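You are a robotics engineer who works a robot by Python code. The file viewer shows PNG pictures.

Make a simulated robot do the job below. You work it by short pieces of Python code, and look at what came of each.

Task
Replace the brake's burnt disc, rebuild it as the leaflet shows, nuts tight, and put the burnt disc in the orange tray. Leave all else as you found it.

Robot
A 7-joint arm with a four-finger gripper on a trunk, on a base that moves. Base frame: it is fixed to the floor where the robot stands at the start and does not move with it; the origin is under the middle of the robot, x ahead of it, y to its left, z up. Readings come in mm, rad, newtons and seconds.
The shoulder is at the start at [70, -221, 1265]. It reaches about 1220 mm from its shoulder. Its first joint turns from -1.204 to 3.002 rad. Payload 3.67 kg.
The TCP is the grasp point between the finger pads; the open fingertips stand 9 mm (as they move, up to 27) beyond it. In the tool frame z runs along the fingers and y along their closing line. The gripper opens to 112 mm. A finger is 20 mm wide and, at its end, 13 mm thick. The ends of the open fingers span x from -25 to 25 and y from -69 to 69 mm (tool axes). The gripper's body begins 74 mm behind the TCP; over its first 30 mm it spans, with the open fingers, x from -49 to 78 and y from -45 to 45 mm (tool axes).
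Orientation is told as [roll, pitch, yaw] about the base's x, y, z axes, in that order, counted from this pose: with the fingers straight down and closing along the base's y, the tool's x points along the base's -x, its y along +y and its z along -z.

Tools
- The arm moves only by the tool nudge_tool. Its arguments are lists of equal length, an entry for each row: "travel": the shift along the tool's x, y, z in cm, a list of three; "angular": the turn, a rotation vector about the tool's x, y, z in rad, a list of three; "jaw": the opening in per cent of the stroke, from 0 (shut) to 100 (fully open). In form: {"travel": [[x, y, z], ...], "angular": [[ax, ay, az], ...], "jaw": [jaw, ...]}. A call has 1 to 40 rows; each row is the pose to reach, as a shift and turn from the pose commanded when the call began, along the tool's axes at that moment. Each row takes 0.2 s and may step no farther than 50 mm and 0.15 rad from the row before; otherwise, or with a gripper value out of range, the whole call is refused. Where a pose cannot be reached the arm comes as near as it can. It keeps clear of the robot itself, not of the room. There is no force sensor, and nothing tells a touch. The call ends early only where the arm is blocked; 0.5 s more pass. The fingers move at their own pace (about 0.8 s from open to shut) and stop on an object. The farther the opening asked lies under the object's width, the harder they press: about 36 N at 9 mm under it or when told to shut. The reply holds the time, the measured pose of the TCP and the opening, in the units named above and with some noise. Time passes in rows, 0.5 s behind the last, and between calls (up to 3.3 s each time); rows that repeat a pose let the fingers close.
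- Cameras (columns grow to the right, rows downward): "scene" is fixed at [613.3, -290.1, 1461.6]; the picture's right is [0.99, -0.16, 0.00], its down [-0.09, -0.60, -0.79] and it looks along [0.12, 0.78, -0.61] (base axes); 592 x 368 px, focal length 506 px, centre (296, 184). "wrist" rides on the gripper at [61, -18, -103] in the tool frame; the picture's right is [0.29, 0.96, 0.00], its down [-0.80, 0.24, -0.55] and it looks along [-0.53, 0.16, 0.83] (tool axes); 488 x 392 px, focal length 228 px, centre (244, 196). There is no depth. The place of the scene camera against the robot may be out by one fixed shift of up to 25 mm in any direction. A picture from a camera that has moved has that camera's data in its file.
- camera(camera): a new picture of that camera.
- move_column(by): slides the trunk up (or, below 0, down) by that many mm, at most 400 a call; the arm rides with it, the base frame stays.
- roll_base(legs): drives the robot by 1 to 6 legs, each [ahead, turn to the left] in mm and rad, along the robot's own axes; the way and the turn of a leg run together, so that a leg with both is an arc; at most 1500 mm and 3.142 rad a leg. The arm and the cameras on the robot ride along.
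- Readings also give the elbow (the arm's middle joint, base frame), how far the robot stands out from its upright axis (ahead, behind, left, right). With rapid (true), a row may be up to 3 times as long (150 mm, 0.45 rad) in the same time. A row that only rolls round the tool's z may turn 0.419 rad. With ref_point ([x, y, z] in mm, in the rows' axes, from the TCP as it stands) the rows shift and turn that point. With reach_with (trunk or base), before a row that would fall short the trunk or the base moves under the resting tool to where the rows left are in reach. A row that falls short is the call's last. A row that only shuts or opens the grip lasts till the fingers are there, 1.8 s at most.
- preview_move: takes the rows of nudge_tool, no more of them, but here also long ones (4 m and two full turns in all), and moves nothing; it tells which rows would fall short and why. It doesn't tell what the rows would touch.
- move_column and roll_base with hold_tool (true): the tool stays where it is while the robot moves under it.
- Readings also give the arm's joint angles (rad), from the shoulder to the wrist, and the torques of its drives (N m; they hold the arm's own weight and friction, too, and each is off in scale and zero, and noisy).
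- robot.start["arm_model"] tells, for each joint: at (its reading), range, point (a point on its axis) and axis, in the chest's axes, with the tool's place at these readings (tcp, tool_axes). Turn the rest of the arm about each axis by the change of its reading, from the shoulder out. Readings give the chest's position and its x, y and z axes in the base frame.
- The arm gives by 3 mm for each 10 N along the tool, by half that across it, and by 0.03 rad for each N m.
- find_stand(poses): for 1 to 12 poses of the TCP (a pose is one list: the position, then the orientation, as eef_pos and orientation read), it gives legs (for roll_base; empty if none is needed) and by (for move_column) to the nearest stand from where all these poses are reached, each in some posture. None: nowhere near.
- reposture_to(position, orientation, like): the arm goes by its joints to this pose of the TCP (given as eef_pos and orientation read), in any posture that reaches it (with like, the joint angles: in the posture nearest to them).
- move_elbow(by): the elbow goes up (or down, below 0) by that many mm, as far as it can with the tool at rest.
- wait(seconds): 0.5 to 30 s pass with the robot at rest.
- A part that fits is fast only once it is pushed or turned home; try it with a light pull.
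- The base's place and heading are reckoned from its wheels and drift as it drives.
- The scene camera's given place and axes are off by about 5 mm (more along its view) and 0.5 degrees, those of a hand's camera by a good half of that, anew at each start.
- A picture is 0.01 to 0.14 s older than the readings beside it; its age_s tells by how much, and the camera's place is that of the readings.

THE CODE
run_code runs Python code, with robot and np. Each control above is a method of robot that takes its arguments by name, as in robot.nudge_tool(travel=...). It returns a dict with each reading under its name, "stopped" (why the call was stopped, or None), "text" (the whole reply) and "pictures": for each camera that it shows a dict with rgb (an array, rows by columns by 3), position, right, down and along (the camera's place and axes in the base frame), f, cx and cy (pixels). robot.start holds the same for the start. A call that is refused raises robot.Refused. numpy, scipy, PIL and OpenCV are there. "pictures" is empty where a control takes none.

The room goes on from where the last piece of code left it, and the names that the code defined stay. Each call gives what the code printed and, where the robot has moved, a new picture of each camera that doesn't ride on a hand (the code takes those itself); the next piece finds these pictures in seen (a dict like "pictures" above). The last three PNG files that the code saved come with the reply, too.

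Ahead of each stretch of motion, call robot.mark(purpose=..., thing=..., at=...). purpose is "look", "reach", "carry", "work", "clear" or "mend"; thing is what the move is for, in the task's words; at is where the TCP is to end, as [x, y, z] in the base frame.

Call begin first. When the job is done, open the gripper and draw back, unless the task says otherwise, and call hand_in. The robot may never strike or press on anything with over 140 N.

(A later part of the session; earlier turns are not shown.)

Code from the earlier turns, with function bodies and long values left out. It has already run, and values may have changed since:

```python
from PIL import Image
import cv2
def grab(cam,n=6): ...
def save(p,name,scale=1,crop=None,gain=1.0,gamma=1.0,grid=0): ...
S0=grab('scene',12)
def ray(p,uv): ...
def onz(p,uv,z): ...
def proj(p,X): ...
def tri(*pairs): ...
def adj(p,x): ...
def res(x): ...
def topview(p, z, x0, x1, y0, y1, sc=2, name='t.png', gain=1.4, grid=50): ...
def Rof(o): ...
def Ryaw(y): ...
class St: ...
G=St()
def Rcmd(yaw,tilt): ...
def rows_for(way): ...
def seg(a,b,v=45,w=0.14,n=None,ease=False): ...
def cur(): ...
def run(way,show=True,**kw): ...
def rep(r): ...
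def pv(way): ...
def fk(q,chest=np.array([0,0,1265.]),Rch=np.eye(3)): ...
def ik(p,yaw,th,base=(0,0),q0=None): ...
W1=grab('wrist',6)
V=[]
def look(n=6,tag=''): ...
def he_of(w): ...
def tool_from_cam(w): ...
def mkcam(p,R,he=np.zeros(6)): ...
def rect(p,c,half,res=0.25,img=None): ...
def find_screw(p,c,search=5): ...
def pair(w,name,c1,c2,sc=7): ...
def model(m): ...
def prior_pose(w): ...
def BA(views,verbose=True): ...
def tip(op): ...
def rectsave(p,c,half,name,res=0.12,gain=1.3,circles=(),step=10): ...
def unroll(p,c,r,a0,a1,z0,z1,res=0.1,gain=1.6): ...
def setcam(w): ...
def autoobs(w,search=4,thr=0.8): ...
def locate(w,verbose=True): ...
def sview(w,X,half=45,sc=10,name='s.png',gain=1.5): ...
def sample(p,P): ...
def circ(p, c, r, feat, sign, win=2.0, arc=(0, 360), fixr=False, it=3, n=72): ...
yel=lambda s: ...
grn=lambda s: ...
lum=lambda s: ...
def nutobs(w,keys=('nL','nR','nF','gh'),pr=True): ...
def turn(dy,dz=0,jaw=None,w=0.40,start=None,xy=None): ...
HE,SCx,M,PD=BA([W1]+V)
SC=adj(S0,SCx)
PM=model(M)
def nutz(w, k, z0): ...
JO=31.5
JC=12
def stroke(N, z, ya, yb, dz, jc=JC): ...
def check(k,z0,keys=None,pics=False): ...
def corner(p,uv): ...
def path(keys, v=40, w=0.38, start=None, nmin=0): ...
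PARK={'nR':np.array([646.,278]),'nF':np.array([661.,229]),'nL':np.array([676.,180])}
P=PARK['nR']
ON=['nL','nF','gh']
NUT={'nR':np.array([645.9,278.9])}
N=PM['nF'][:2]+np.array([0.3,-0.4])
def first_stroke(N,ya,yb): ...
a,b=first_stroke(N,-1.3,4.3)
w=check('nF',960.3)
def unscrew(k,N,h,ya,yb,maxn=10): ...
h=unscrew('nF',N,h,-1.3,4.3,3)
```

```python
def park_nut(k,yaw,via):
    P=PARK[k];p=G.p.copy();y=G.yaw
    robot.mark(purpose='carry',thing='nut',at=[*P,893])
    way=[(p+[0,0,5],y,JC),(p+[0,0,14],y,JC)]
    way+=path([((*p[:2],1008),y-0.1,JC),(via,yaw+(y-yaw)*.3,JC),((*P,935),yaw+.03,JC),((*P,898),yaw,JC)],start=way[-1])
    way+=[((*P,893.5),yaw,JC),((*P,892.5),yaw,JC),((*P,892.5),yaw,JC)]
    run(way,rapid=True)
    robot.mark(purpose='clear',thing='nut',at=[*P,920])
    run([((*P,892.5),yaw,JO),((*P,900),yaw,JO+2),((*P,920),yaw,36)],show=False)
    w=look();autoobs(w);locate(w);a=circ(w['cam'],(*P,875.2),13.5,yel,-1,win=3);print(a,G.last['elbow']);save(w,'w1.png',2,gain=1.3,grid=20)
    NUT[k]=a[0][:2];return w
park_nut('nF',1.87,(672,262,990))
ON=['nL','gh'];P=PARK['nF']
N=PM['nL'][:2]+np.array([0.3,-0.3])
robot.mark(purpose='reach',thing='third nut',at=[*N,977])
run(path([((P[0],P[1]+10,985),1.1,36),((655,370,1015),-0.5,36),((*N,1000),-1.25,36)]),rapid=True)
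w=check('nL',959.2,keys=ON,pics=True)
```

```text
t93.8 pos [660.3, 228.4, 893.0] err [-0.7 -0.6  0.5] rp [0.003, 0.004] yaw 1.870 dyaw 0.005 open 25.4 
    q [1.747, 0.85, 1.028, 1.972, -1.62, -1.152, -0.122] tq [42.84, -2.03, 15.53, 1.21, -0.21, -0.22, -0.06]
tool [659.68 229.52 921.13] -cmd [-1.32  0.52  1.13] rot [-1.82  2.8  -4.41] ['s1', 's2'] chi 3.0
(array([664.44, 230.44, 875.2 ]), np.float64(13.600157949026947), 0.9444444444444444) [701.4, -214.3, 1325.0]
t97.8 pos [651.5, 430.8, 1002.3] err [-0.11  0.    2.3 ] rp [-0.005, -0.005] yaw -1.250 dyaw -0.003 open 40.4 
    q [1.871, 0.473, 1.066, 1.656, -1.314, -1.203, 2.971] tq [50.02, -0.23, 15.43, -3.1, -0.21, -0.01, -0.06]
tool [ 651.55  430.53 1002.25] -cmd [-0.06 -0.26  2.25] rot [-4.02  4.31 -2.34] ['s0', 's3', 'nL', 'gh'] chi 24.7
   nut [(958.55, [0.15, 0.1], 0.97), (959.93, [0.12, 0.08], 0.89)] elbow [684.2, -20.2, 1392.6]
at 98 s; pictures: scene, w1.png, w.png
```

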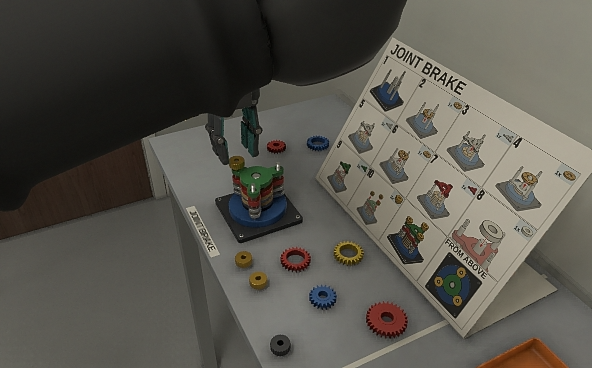

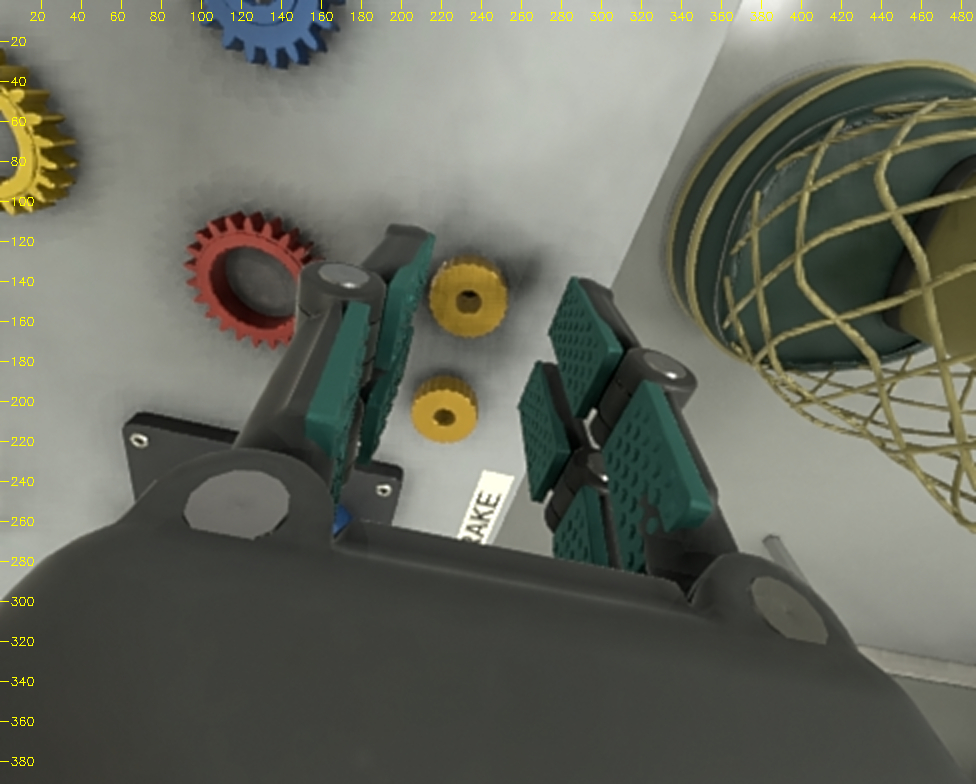

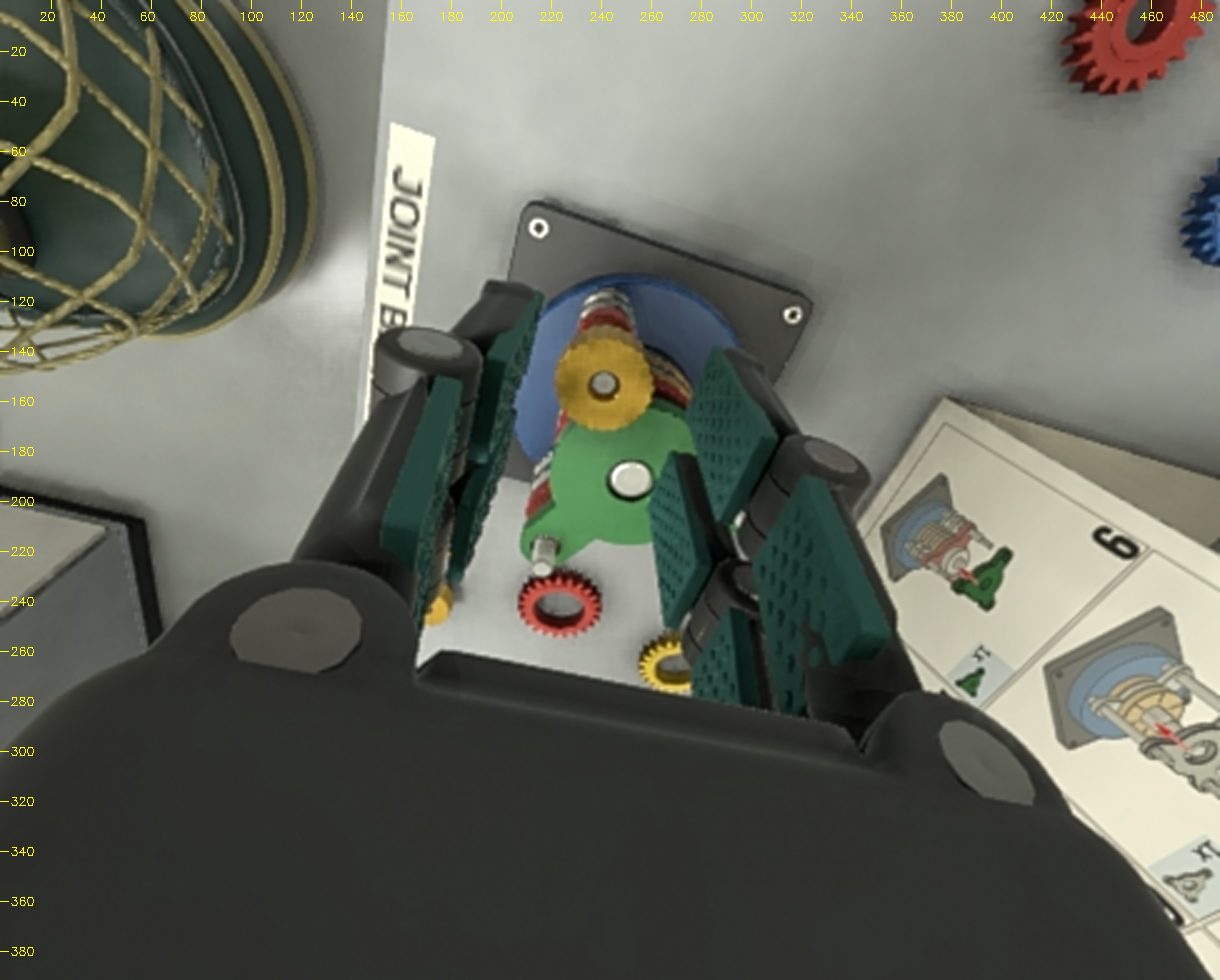

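```python
w=V[-1]
sview(w,(655,255,870),half=30,sc=14,name='a.png');sview(w,(*M[:2],930),half=45,sc=10,name='b.png')
c=dict(SC);c['rgb']=w['scene']
for k in NUT: print(k,NUT[k],circ(c,(*NUT[k],875.2),13.5,yel,-1,win=3,arc=(-20,200)))
save(V[-2],'c.png',7,(170,105,290,235),gain=1.3)
HE,SCx,M,PD=BA([W1]+[w for w in V if len(w['obs'])>=2]);SC=adj(S0,SCx);PM=model(M)
```

```text
nR [645.9 278.9] (array([645.8 , 278.46, 875.2 ]), np.float64(13.312855151916171), 0.8194444444444444)
nF [664.44 230.44] (array([664.26, 230.35, 875.2 ]), np.float64(13.404577048697151), 1.0)
chi 97.27788904980696 200
he [ 0.27  2.03 -2.07] [2.23 5.23 0.38] sd [0.18 0.12 0.73] [0.5  0.79 0.89]
sc [19.49 -8.51  0.34] [-0.24 -3.24 -9.86]
m [682.1  402.43   0.3   54.02 870.22  42.2  958.88 943.13] 17.158429225013464 sd [0.15 0.18 0.   0.09 0.77 0.09 0.74 0.77]
pads [ 9.17 14.04 22.3   0.34  0.07] [0.67 0.7  0.72 0.13 0.06]
   tool-cmd [-0.03  1.2  -0.14] [ 2.45 -1.13  1.9 ] yaw 0.00
   tool-cmd [ 0.83  1.39 -0.12] [3.46 6.17 1.4 ] yaw -0.35
   tool-cmd [-0.92  2.15  0.86] [ 2.63 -1.52  3.27] yaw -0.80
   tool-cmd [-1.01  0.53 -0.22] [ 2.37  0.58 -0.29] yaw -1.22
   tool-cmd [-0.2   0.03 -0.03] [3.51 0.19 2.41] yaw -1.28
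   tool-cmd [-0.23  0.13 -1.03] [-2.02  1.42  0.77] yaw 4.32
   tool-cmd [-0.13  0.17 -0.81] [ 0.37  1.17 -0.47] yaw 4.32
   tool-cmd [-0.07  0.36 -1.06] [ 1.17 -0.41  4.9 ] yaw 4.32
   tool-cmd [ 0.    0.14 -1.21] [ 1.93  2.49 -1.01] yaw 4.32
   tool-cmd [-0.58  0.19  0.25] [ 1.93  0.11 -4.32] yaw 4.32
   tool-cmd [-0.89  1.66  0.34] [-2.08 -0.61 -2.63] yaw 1.87
   tool-cmd [-0.75  1.43  1.19] [-4.72 -3.32 -5.78] yaw -1.30
   tool-cmd [-0.22  1.02 -0.42] [ 0.05 -1.48  2.68] yaw 4.30
   tool-cmd [-0.26  0.46 -0.65] [-0.12  2.79 -0.75] yaw 4.30
   tool-cmd [-0.22  0.47 -1.31] [ 0.04  3.19 -0.35] yaw 4.30
   tool-cmd [-0.23  0.6   0.  ] [-1.33 -0.17  1.25] yaw 4.30
   tool-cmd [-0.52  0.4   0.79] [ 1.58 -0.2  -0.79] yaw 4.30
   tool-cmd [-1.36  0.49  0.89] [-1.93  2.89 -4.43] yaw 1.87
   tool-cmd [-0.22 -0.16  2.07] [-4.74  3.76 -2.89] yaw -1.25
at 98 s; pictures: a.png, b.png, c.png
```

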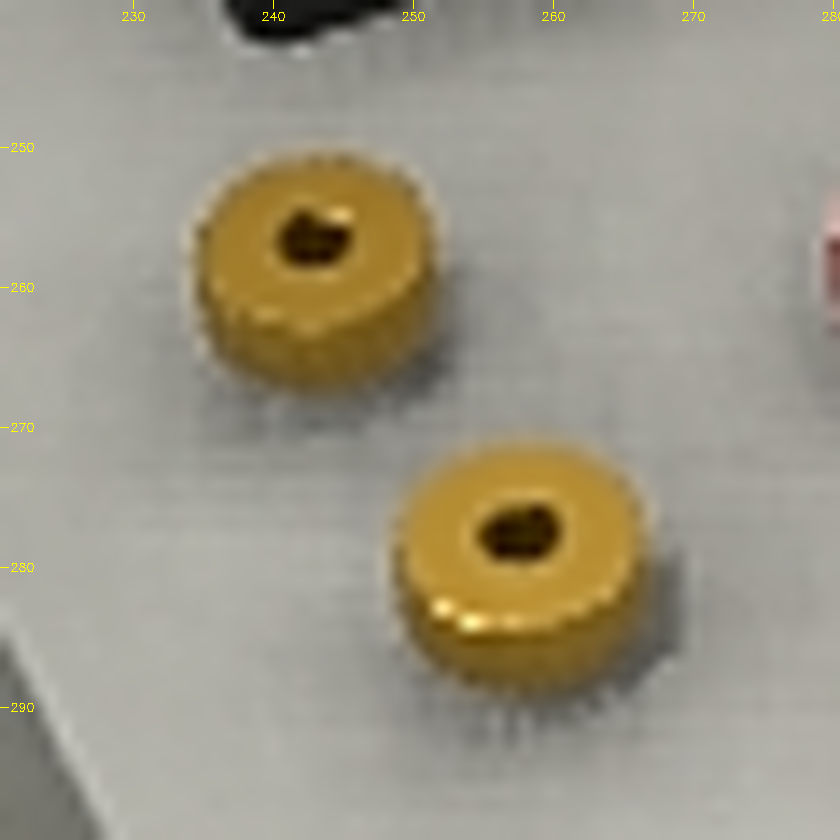

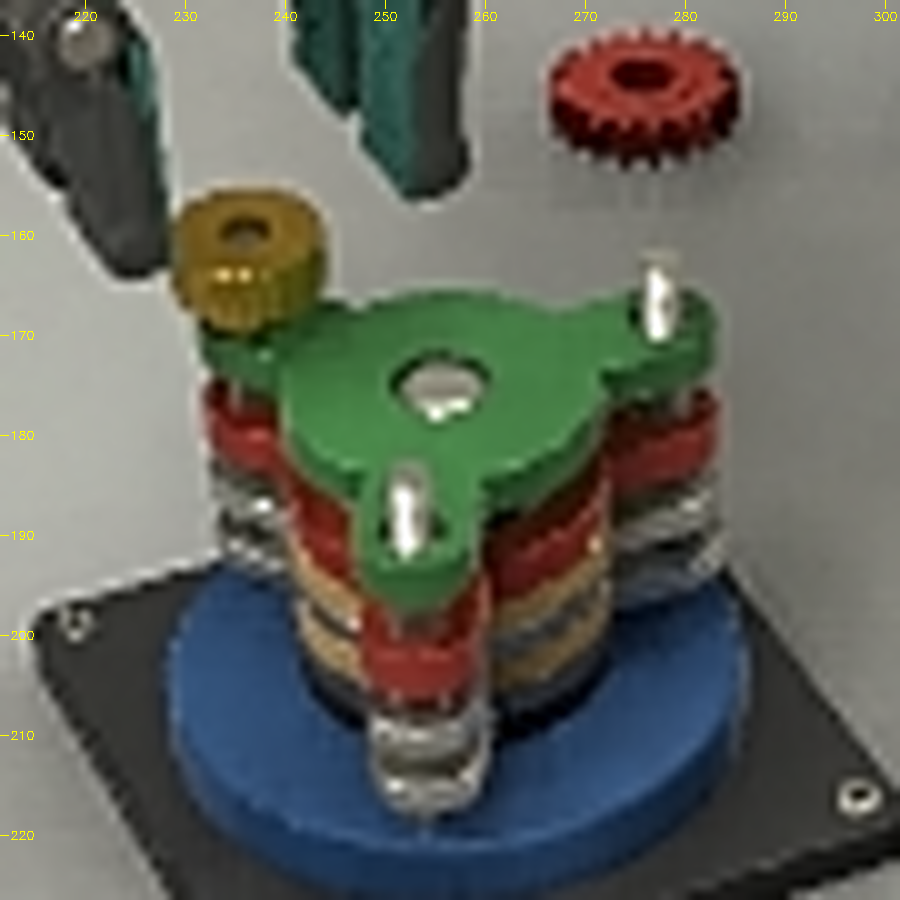

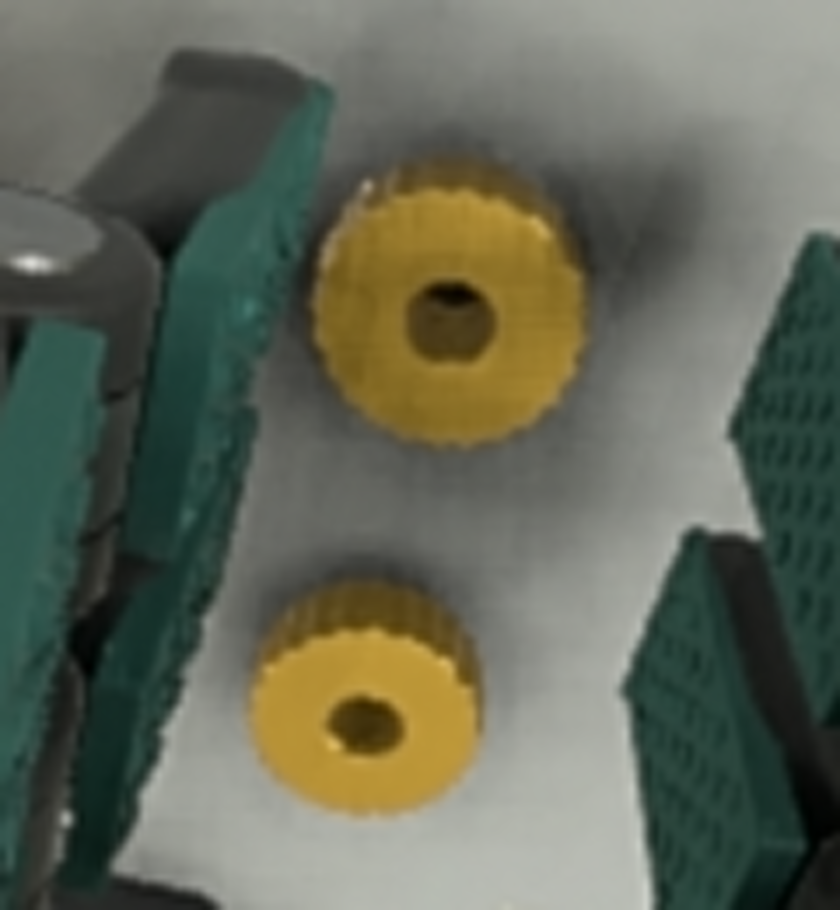

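```python
TZ=859.15
N=PM['nL'][:2]+np.array([0.2,-0.3])
a,b=first_stroke(N,-1.15,4.45)
run(a,show=False)
robot.mark(purpose='work',thing='third nut: unscrew',at=[*N,984])
run(b)
w=check('nL',960.0)
h=float(nutz(w,'nL',960.0)[0][0])
h=unscrew('nL',N,h,-1.15,4.45,4)
save(V[-1],'w.png',2.5,gain=1.3,grid=20);
```

```text
t102.7 pos [651.5, 431.1, 978.5] err [ 0.14  0.27 -0.5 ] rp [0.002, -0.001] yaw 4.450 dyaw 0.001 open 25.3 
    q [1.686, 0.529, 1.29, 1.655, -1.489, -1.342, -2.695] tq [52.46, -1.07, 19.02, 1.17, 0.4, 0.03, -0.06]
tool [651.41 431.5  979.33] -cmd [0.05 0.67 0.33] rot [-2.72 -1.08  0.99] ['s0', 's1', 's3'] chi 2.9
   nut [(959.99, [0.1, -0.0], 1.0), (960.66, [0.41, -0.0], 0.85)] elbow [702.6, -33.7, 1306.7]
tool [651.29 431.43 978.64] -cmd [-0.07  0.6  -1.66] rot [ 2.12 -1.9   2.39] ['s0', 's1', 's3'] chi 3.4
   nut [(961.12, [0.02, -0.0], 1.0), (961.84, [0.23, -0.0], 0.81)] elbow [706.0, -34.8, 1306.9]
   stroke 0 rise 1.13 open 25.3 q7 -2.697
tool [651.68 432.03 979.93] -cmd [ 0.32  1.2  -1.5 ] rot [ 1.15 -2.07  2.21] ['s0', 's1', 's3'] chi 3.0
   nut [(962.29, [0.27, -0.0], 1.0), (962.96, [0.45, -0.0], 0.86)] elbow [706.0, -34.8, 1306.9]
   stroke 1 rise 1.17 open 26.0 q7 -2.695
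tool [651.36 431.32 981.47] -cmd [ 0.    0.5  -1.13] rot [-0.56 -0.62 -2.17] ['s0', 's1', 's3'] chi 1.2
   nut [(963.63, [0.06, -0.0], 1.0), (964.19, [0.31, -0.0], 0.88)] elbow [701.1, -36.7, 1306.3]
   stroke 2 rise 1.34 open 24.8 q7 -2.693
tool [650.99 431.44 984.96] -cmd [-0.37  0.61  1.01] rot [ 0.24 -1.61  2.84] ['s0', 's1', 's3'] chi 3.9
   nut [(967.33, [-0.33, 0.0], 1.0), (967.73, [-0.14, 0.0], 0.88)] elbow [699.8, -35.3, 1306.6]
   stroke 3 rise 3.70 open 24.8 q7 -2.697
at 134 s; pictures: scene, w.png
```

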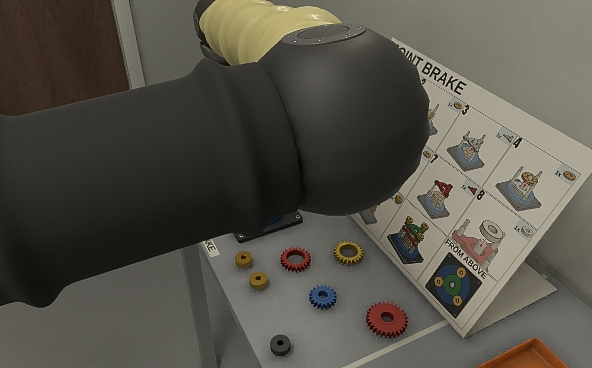

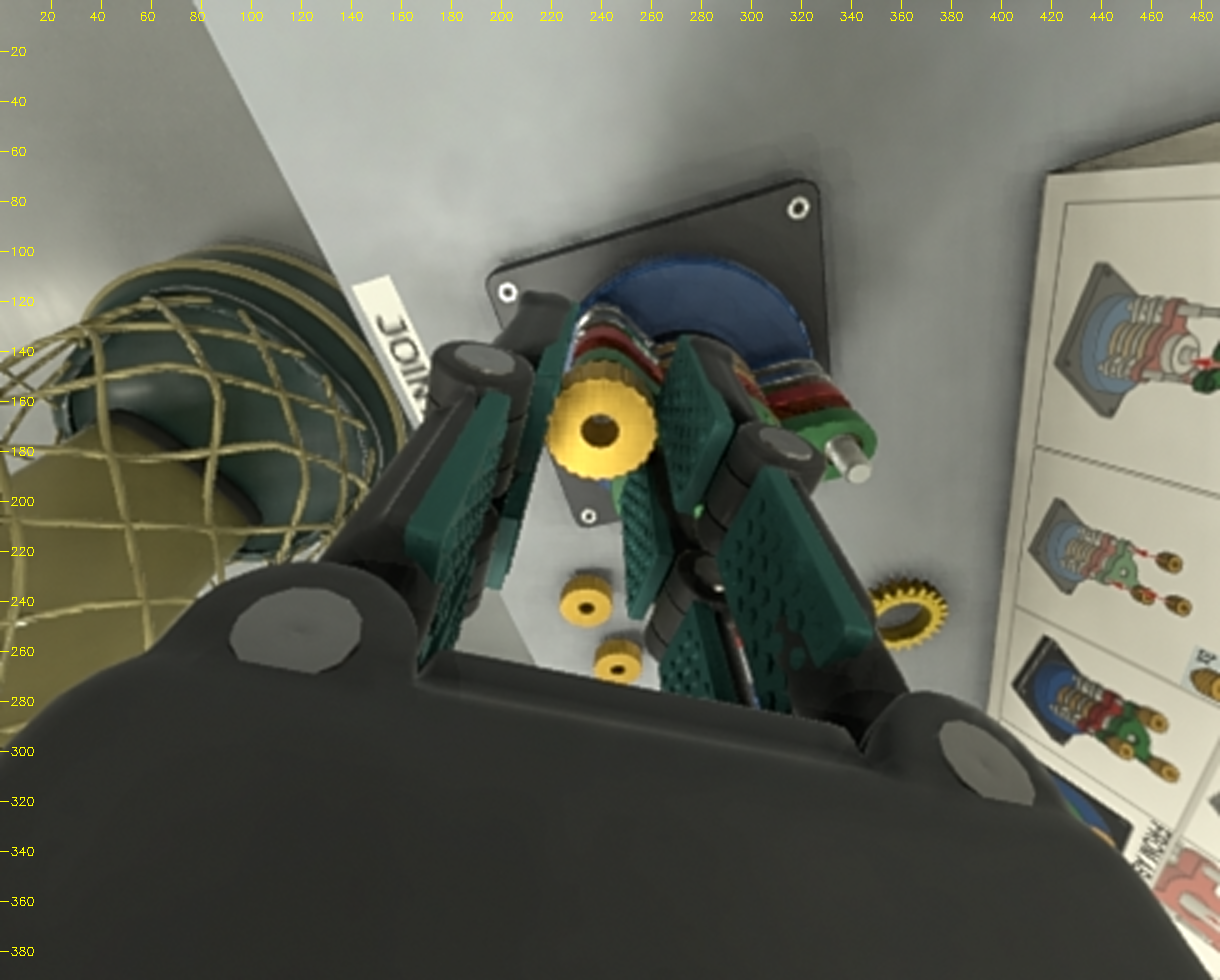

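```python
TC=mkcam(np.zeros(3),np.eye(3),HE)
def onx(uv,x):
    o,d=ray(TC,uv);return o+d*(x-o[0])/d[0]
print('open112 L distal top',onx((82,133),25),'prox low in',onx((64,137.5),25),'prox up in',onx((112,201),25),onx((114,207),25))
print('open112 R distal top',onx((397,218),25),'prox low in',onx((408.5,228),25),'prox up in',onx((383,263.5),25))
print('open101 L distal top',onx((108,133),25),'prox low in',onx((92,138),25),'prox up in',onx((124,201),25))
print('open101 R distal top',onx((378,206),25),'prox low in',onx((391,217.5),25),'prox up in',onx((375,258.5),25))
print('open73 L distal top',onx((158,137),25),'prox low in',onx((141,143.5),25),'prox up in',onx((147,203),25))
print('open73 R distal top',onx((341,189),25),'prox low in',onx((355,202),25),'prox up in',onx((360,252.5),25))
PARK['nL']=np.array([679.,180])
w=park_nut('nL',1.87,(674,225,990))
```

```text
open112 L distal top [ 25.   -58.1  -34.79] prox low in [ 25.   -59.83 -40.46] prox up in [ 25.   -36.05 -63.07] [ 25.   -34.81 -64.86]
open112 R distal top [ 25.    56.86 -35.89] prox low in [ 25.    58.33 -41.23] prox up in [ 25.    34.19 -63.57]
open101 L distal top [ 25.   -52.67 -29.94] prox low in [ 25.   -54.35 -36.31] prox up in [ 25.   -33.85 -62.15]
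open101 R distal top [ 25.    51.67 -30.01] prox low in [ 25.    53.59 -36.76] prox up in [ 25.    32.4  -62.28]
open73 L distal top [ 25.   -38.66 -22.12] prox low in [ 25.   -41.5  -31.12] prox up in [ 25.   -29.11 -61.  ]
open73 R distal top [ 25.    37.39 -23.51] prox low in [ 25.    40.19 -31.92] prox up in [ 25.    28.23 -61.22]
t137.8 pos [679.1, 180.5, 893.1] err [0.1 0.5 0.6] rp [-0.001, 0.004] yaw 1.870 dyaw 0.002 open 24.8 
    q [1.669, 0.983, 1.133, 2.009, -1.679, -1.229, -0.185] tq [39.16, -1.09, 16.01, 2.19, -0.16, -0.16, -0.08]
tool [679.41 180.52 921.46] -cmd [0.41 0.52 1.46] rot [-2.92 -1.79  2.39] [] chi 0.0
(array([679.54, 180.19, 875.2 ]), np.float64(13.579199200779106), 0.9305555555555556) [691.6, -277.6, 1294.9]
at 140 s; pictures: scene, w1.png
```

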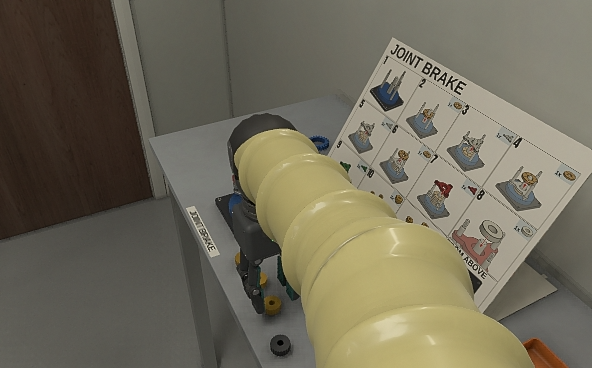

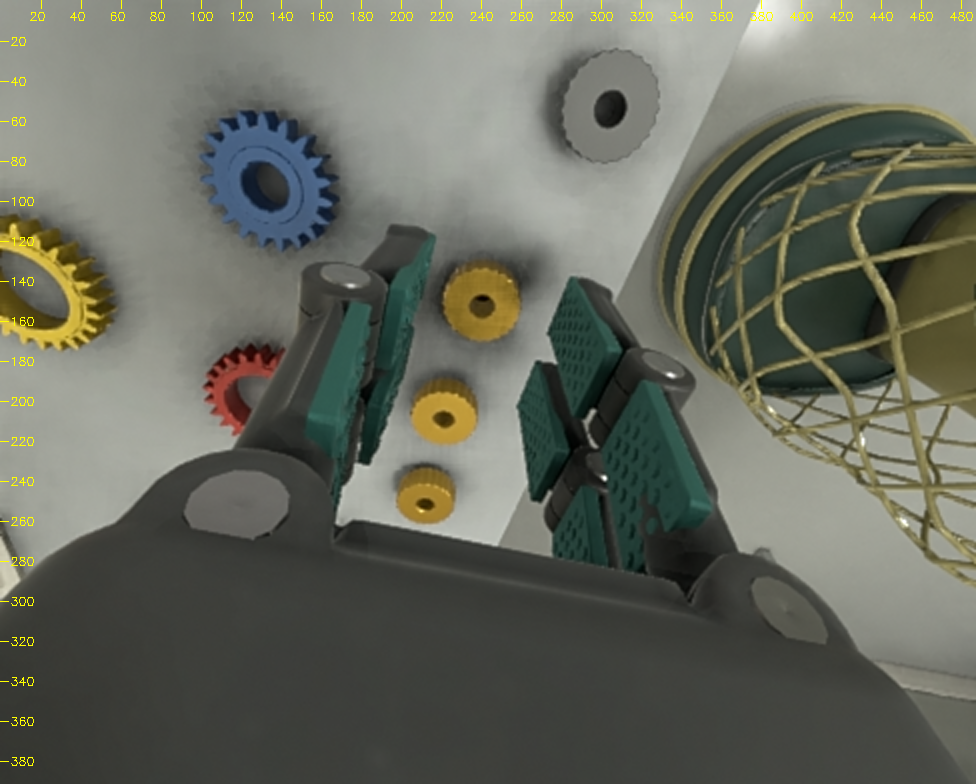

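```python
for i,w in enumerate(V): print(i,w['cam']['position'],round(w['cmd'][1],2),end=' | ')
SC['rgb']=S0['rgb'];C0=M[:2].copy();TH=M[2]
def lobe(k): return PM['n'+k][:2]
def facing(c,X): return np.degrees(np.arctan2(*(c['position'][:2]-X)[::-1]))
ims=[unroll(SC,C0,28,280,350,875,950,gain=1.8),unroll(SC,lobe('R'),10,200,330,875,950),unroll(V[0]['cam'],C0,28,160,235,875,950),unroll(W1['cam'],C0,28,160,200,875,950),unroll(W1['cam'],lobe('L'),10,130,230,875,950)]
Image.fromarray(np.hstack(ims)).save('a.png')
ims=[unroll(V[14]['cam'],C0,28,40,115,875,950),unroll(V[14]['cam'],lobe('L'),10,30,120,875,950),unroll(V[10]['cam'],lobe('F'),10,250,380,875,950),unroll(V[9]['cam'],lobe('F'),10,250,380,875,950),unroll(V[23]['cam'],lobe('F'),10,70,160,875,950)]
Image.fromarray(np.hstack(ims)).save('b.png')
save(V[10],'c.png',10,(0,190,100,310),gain=1.4,grid=10);
```

```text
0 [ 528.44  416.94 1150.35] -0.35 | 1 [ 604.67  419.52 1135.93] -0.8 | 2 [ 635.12  413.86 1100.99] -1.22 | 3 [ 639.8   414.84 1082.24] -1.28 | 4 [ 681.52  424.21 1083.1 ] 4.32 | 5 [ 681.68  424.17 1084.27] 4.32 | 6 [ 681.23  424.32 1085.21] 4.32 | 7 [ 681.98  423.97 1086.69] 4.32 | 8 [ 681.35  423.99 1089.28] 4.32 | 9 [ 679.61  226.05 1009.37] 1.87 | 10 [678.75 225.92 998.37] 1.87 | 11 [ 678.23  225.95 1025.54] 1.87 | 12 [ 690.02  471.63 1105.89] -1.3 | 13 [ 732.06  478.04 1083.66] 4.3 | 14 [ 732.69  477.46 1085.09] 4.3 | 15 [ 732.74  477.46 1085.23] 4.3 | 16 [ 732.28  477.75 1087.67] 4.3 | 17 [ 732.12  477.22 1089.91] 4.3 | 18 [ 693.03  175.7  1025.96] 1.87 | 19 [ 617.46  484.34 1107.01] -1.25 | 20 [ 651.7   495.1  1084.23] 4.45 | 21 [ 651.41  494.52 1083.84] 4.45 | 22 [ 651.79  495.22 1085.07] 4.45 | 23 [ 651.9   494.7  1086.51] 4.45 | 24 [ 651.11  494.73 1090.04] 4.45 | 25 [ 712.67  127.07 1026.75] 1.87 |
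at 140 s; pictures: a.png, b.png, c.png
```

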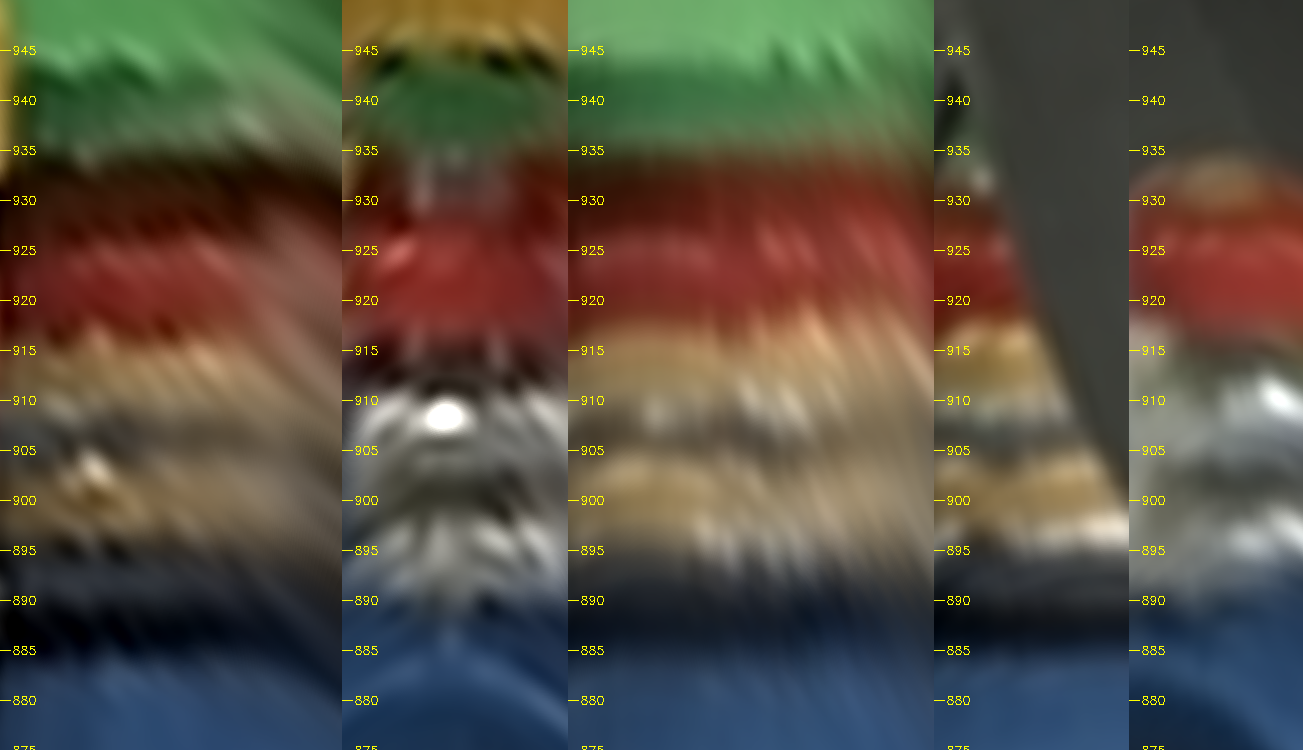

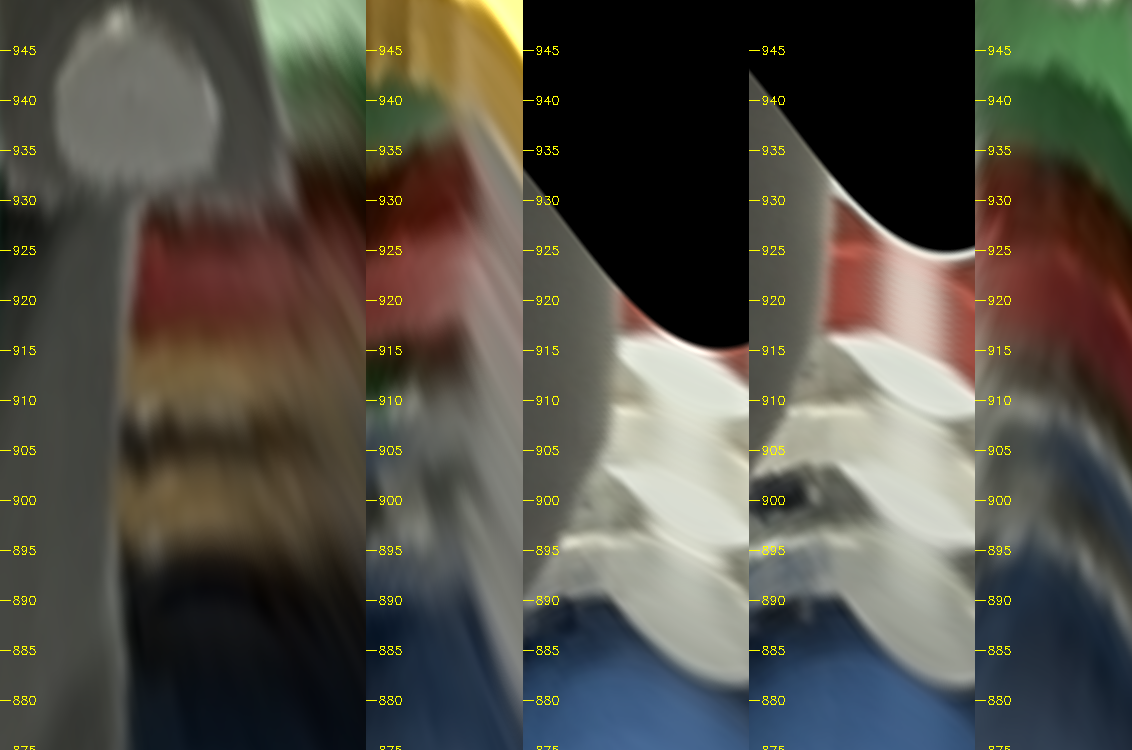

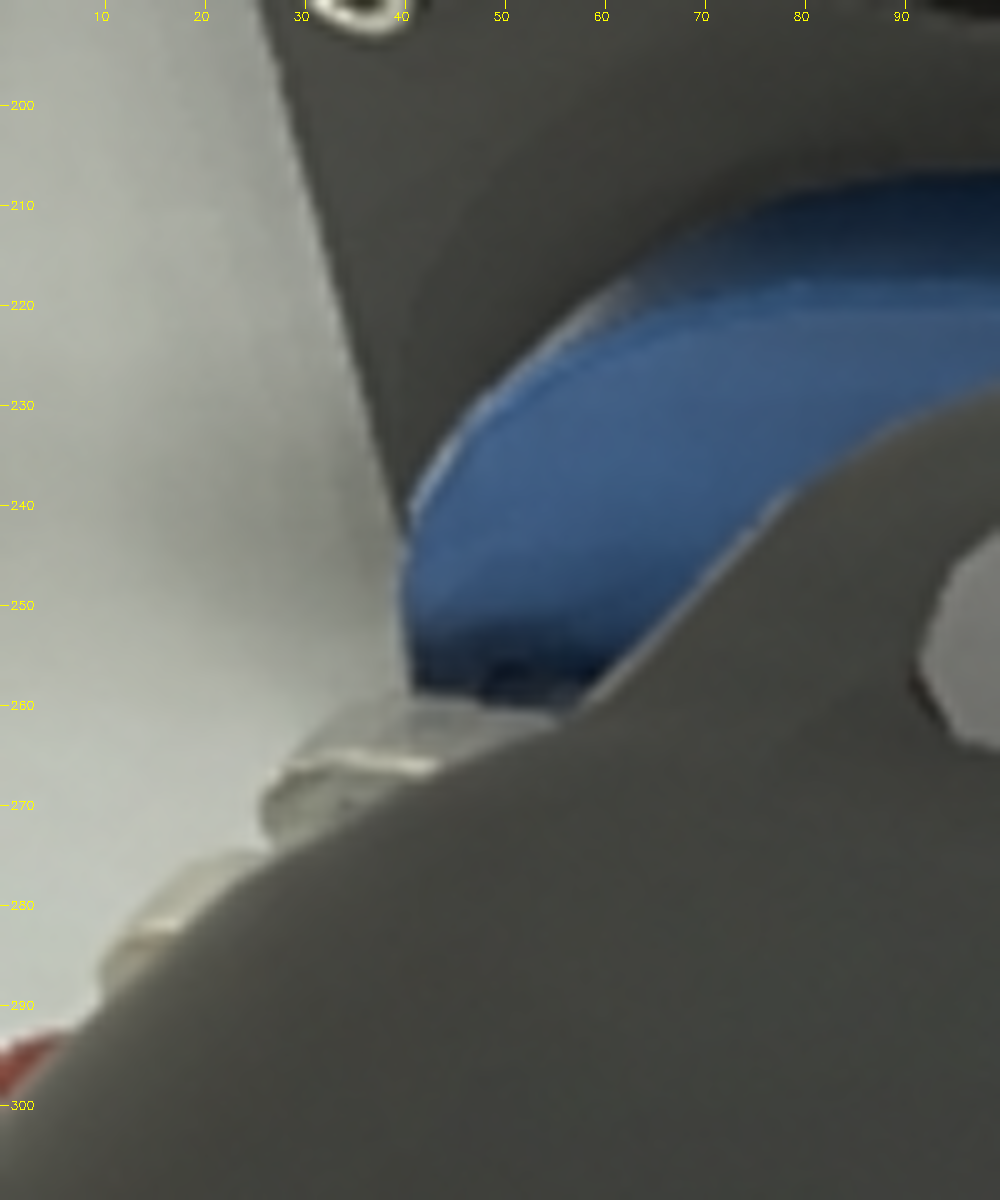

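```python
U=np.array([np.cos(TH),np.sin(TH)]);Vv=np.array([-U[1],U[0]])
YP=TH-np.pi/2
GP=C0+11.55*U
pct=lambda mm:mm/112*100
ON=['gh'];P=PARK['nL']
robot.mark(purpose='reach',thing='pack of plates above the burnt disc',at=[*GP,912.5])
run(path([((P[0]+1,P[1]+12,980),1.2,50),((690,340,1012),-0.5,75),((*GP,1000),-1.15,pct(92))]),rapid=True)
robot.mark(purpose='look',thing='brake (elbow out of the scene camera view)',at=[*GP,1000])
r=robot.move_elbow(by=200);G.last=r;rep(r);print(r['elbow'])
w=look();autoobs(w);nutobs(w,ON);locate(w);save(w,'w.png',2.5,gain=1.3,grid=20)
def star(c,th,R=28,rl=10,rp=42.1):
    pts=[];a0=np.arcsin(rl/R)
    for k in range(3):
        t=th+k*2*np.pi/3;e=np.array([np.cos(t),np.sin(t)])
        pts+=[c+rp*e+rl*np.array([np.cos(t+a),np.sin(t+a)]) for a in np.linspace(-np.pi/2,np.pi/2,12)]
        pts+=[c+R*np.array([np.cos(t+a),np.sin(t+a)]) for a in np.linspace(a0,2*np.pi/3-a0,14)]
    return np.array(pts)
def overlay(cam,polys,name,sc=5,crop=None,gain=1.3,img=None,col=(255,0,255)):
    crop=crop or (0,0,cam['rgb'].shape[1],cam['rgb'].shape[0]);crop=[max(0,int(c)) for c in crop]
    a=save({'rgb':cam['rgb'] if img is None else img},name,sc,crop,gain=gain)
    for P in polys:
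        uv=(proj(cam,P)-crop[:2])*sc-0.5
        cv2.polylines(a,[np.round(uv*16).astype(np.int32)],True,col,1,cv2.LINE_AA,4)
    Image.fromarray(a).save(name);return a
def atz(P,z): return np.c_[P,np.full(len(P),z)]
def circle(c,r,z): t=np.linspace(0,2*np.pi,40);return np.c_[c[0]+r*np.cos(t),c[1]+r*np.sin(t),np.full(40,z)]
overlay(w['cam'],[atz(star(C0,TH),943.2)]+[circle(lobe(k),3,957) for k in 'FLR'],'o.png',6,(150,60,330,240));
```

```text
t142.1 pos [692.0, 404.0, 1001.0] err [-1.14 -1.84  1.  ] rp [-0.001, 0.003] yaw -1.150 dyaw -0.003 open 91.9 
    q [1.754, 0.578, 1.225, 1.641, -1.429, -1.318, 2.824] tq [51.84, -0.95, 17.53, -1.6, -0.22, -0.14, -0.19]
t144.2 pos [692.5, 403.6, 1001.3] err [-0.64 -2.24  1.3 ] rp [-0.001, 0.003] yaw -1.150 dyaw -0.003 open 91.9 
    q [2.199, 0.209, 0.475, 1.641, -0.737, -0.791, 2.506] tq [50.45, 0.16, 7.65, -8.31, -0.32, -0.28, -0.02]
[589.0, 57.3, 1541.1]
gh [ 0.37 -0.14  0.  ] 8.43 0.8611111111111112 [229.09 141.27] None
tool [ 691.82  404.66 1001.72] -cmd [-1.32 -1.18  1.72] rot [ 2.51  0.03 -1.53] ['s0', 's1', 's2', 's3', 'gh'] chi 8.9
at 144 s; pictures: scene, w.png, o.png
```

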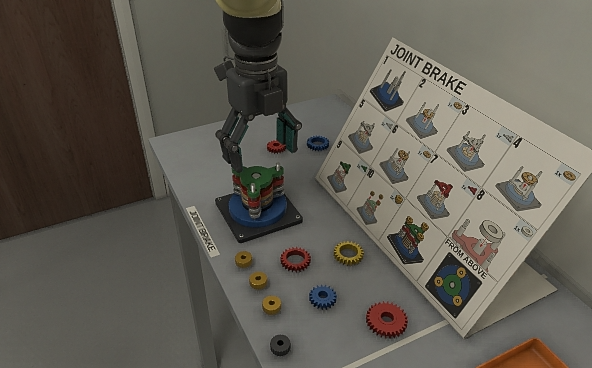

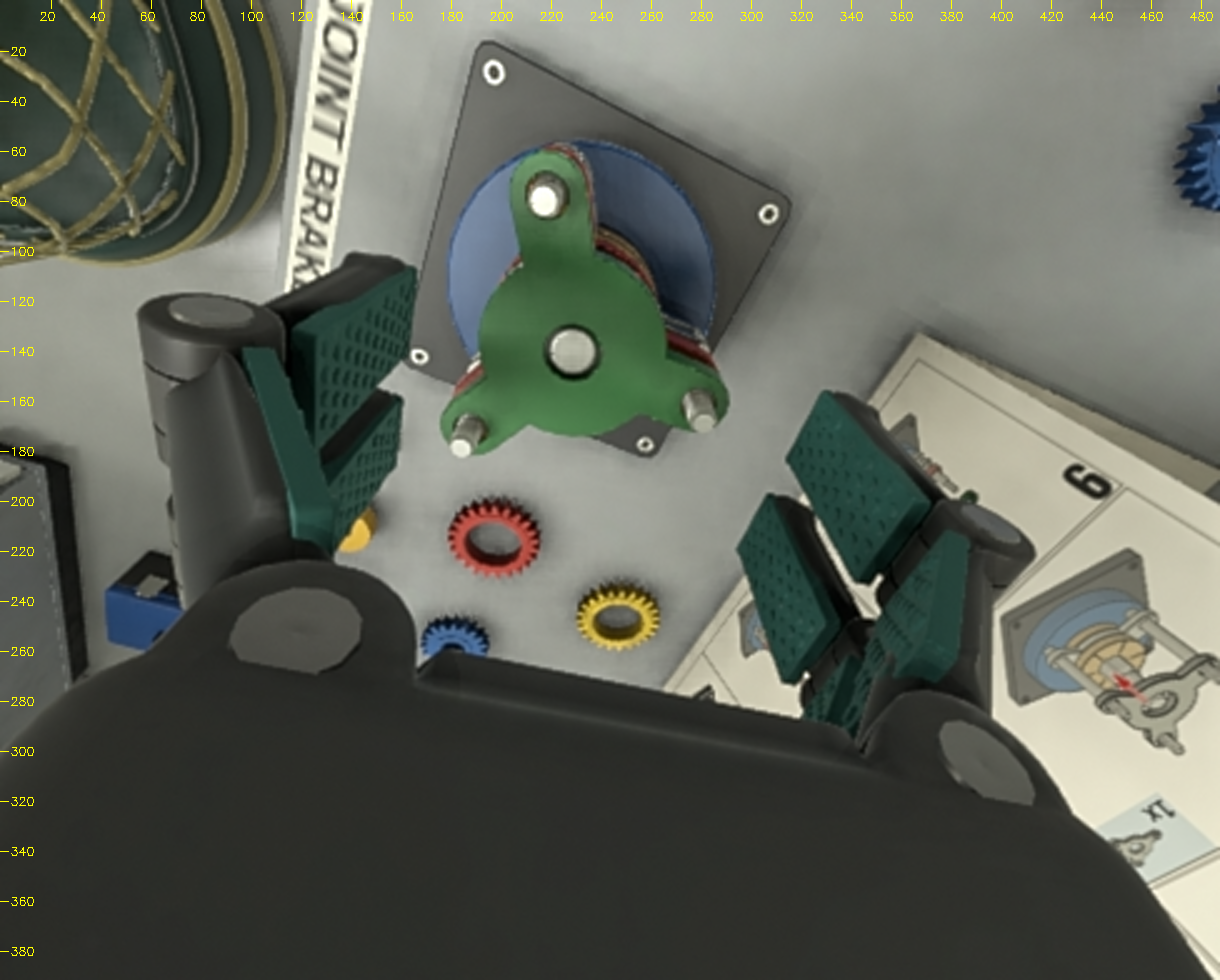

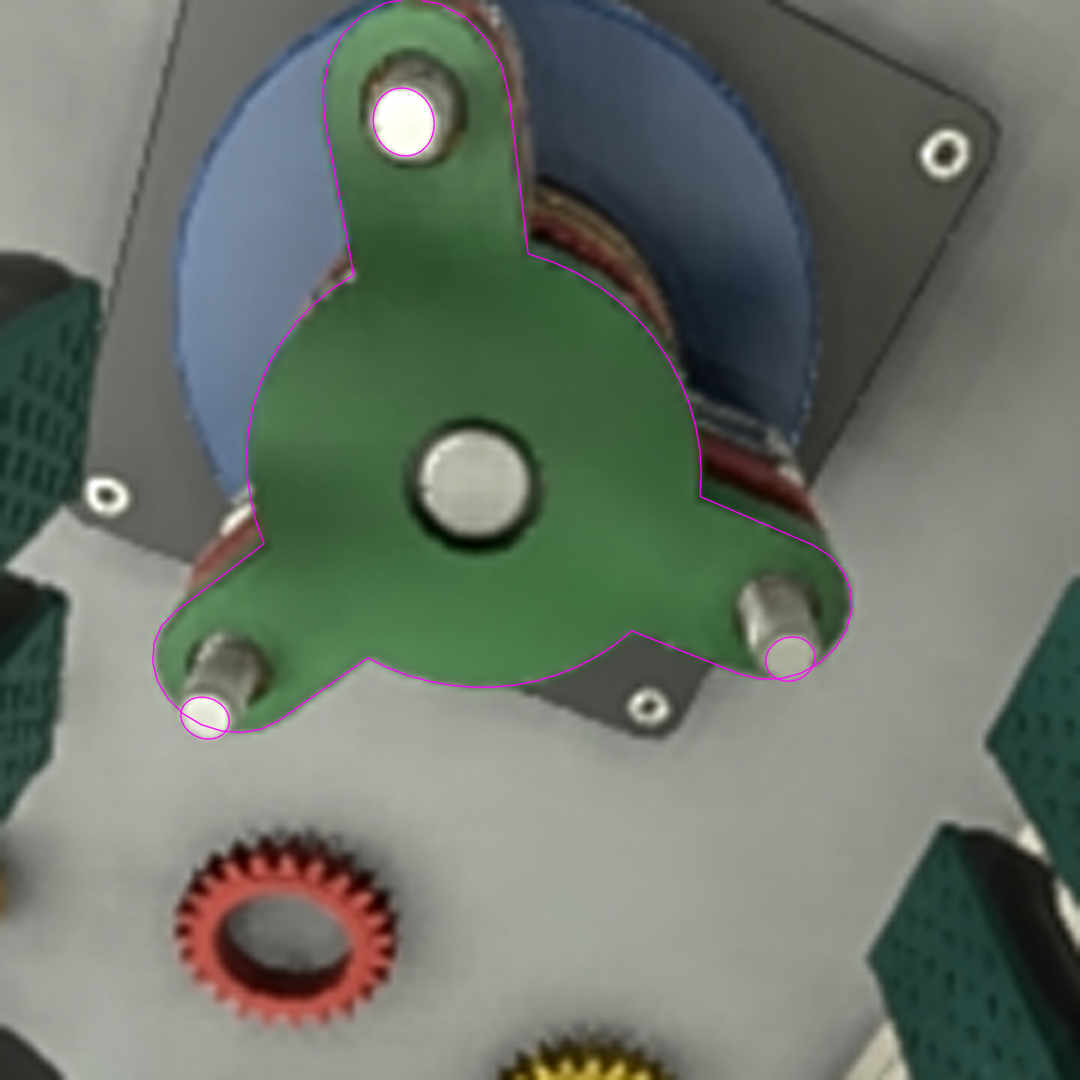

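```python
robot.mark(purpose='reach',thing='pack of plates above the burnt disc',at=[*GP,912.5])
JP=pct(92)
run(path([((*GP,975),YP,JP),((*GP,912.6),YP,JP)],v=22,w=0.12))
w=look();autoobs(w);nutobs(w,ON);locate(w);save(w,'w.png',2.5,gain=1.3,grid=20);sview(w,(*C0,915),half=50)
def uv_(p): return np.array([(p[:2]-C0)@U,(p[:2]-C0)@Vv,p[2]])
print(uv_(w['tool'][0]))
```

```text
t145.7 pos [692.8, 406.3, 913.5] err [-0.34  0.46  0.9 ] rp [-0.001, 0.002] yaw -1.271 dyaw 0.002 open 91.9 
    q [2.087, 0.152, 0.415, 1.602, -0.733, -0.675, 2.621] tq [51.82, 1.51, 4.89, -6.73, -0.2, -0.04, 0.04]
gh [ 0.7  -1.37  0.  ] 8.7 0.8194444444444444 [213.36 220.46] None
tool [691.92 407.1  913.  ] -cmd [-1.22  1.26  0.4 ] rot [1.58 1.16 1.71] ['s0', 's3', 'gh'] chi 8.2
[ 10.76   1.57 913.  ]
at 146 s; pictures: scene, w.png, s.png
```

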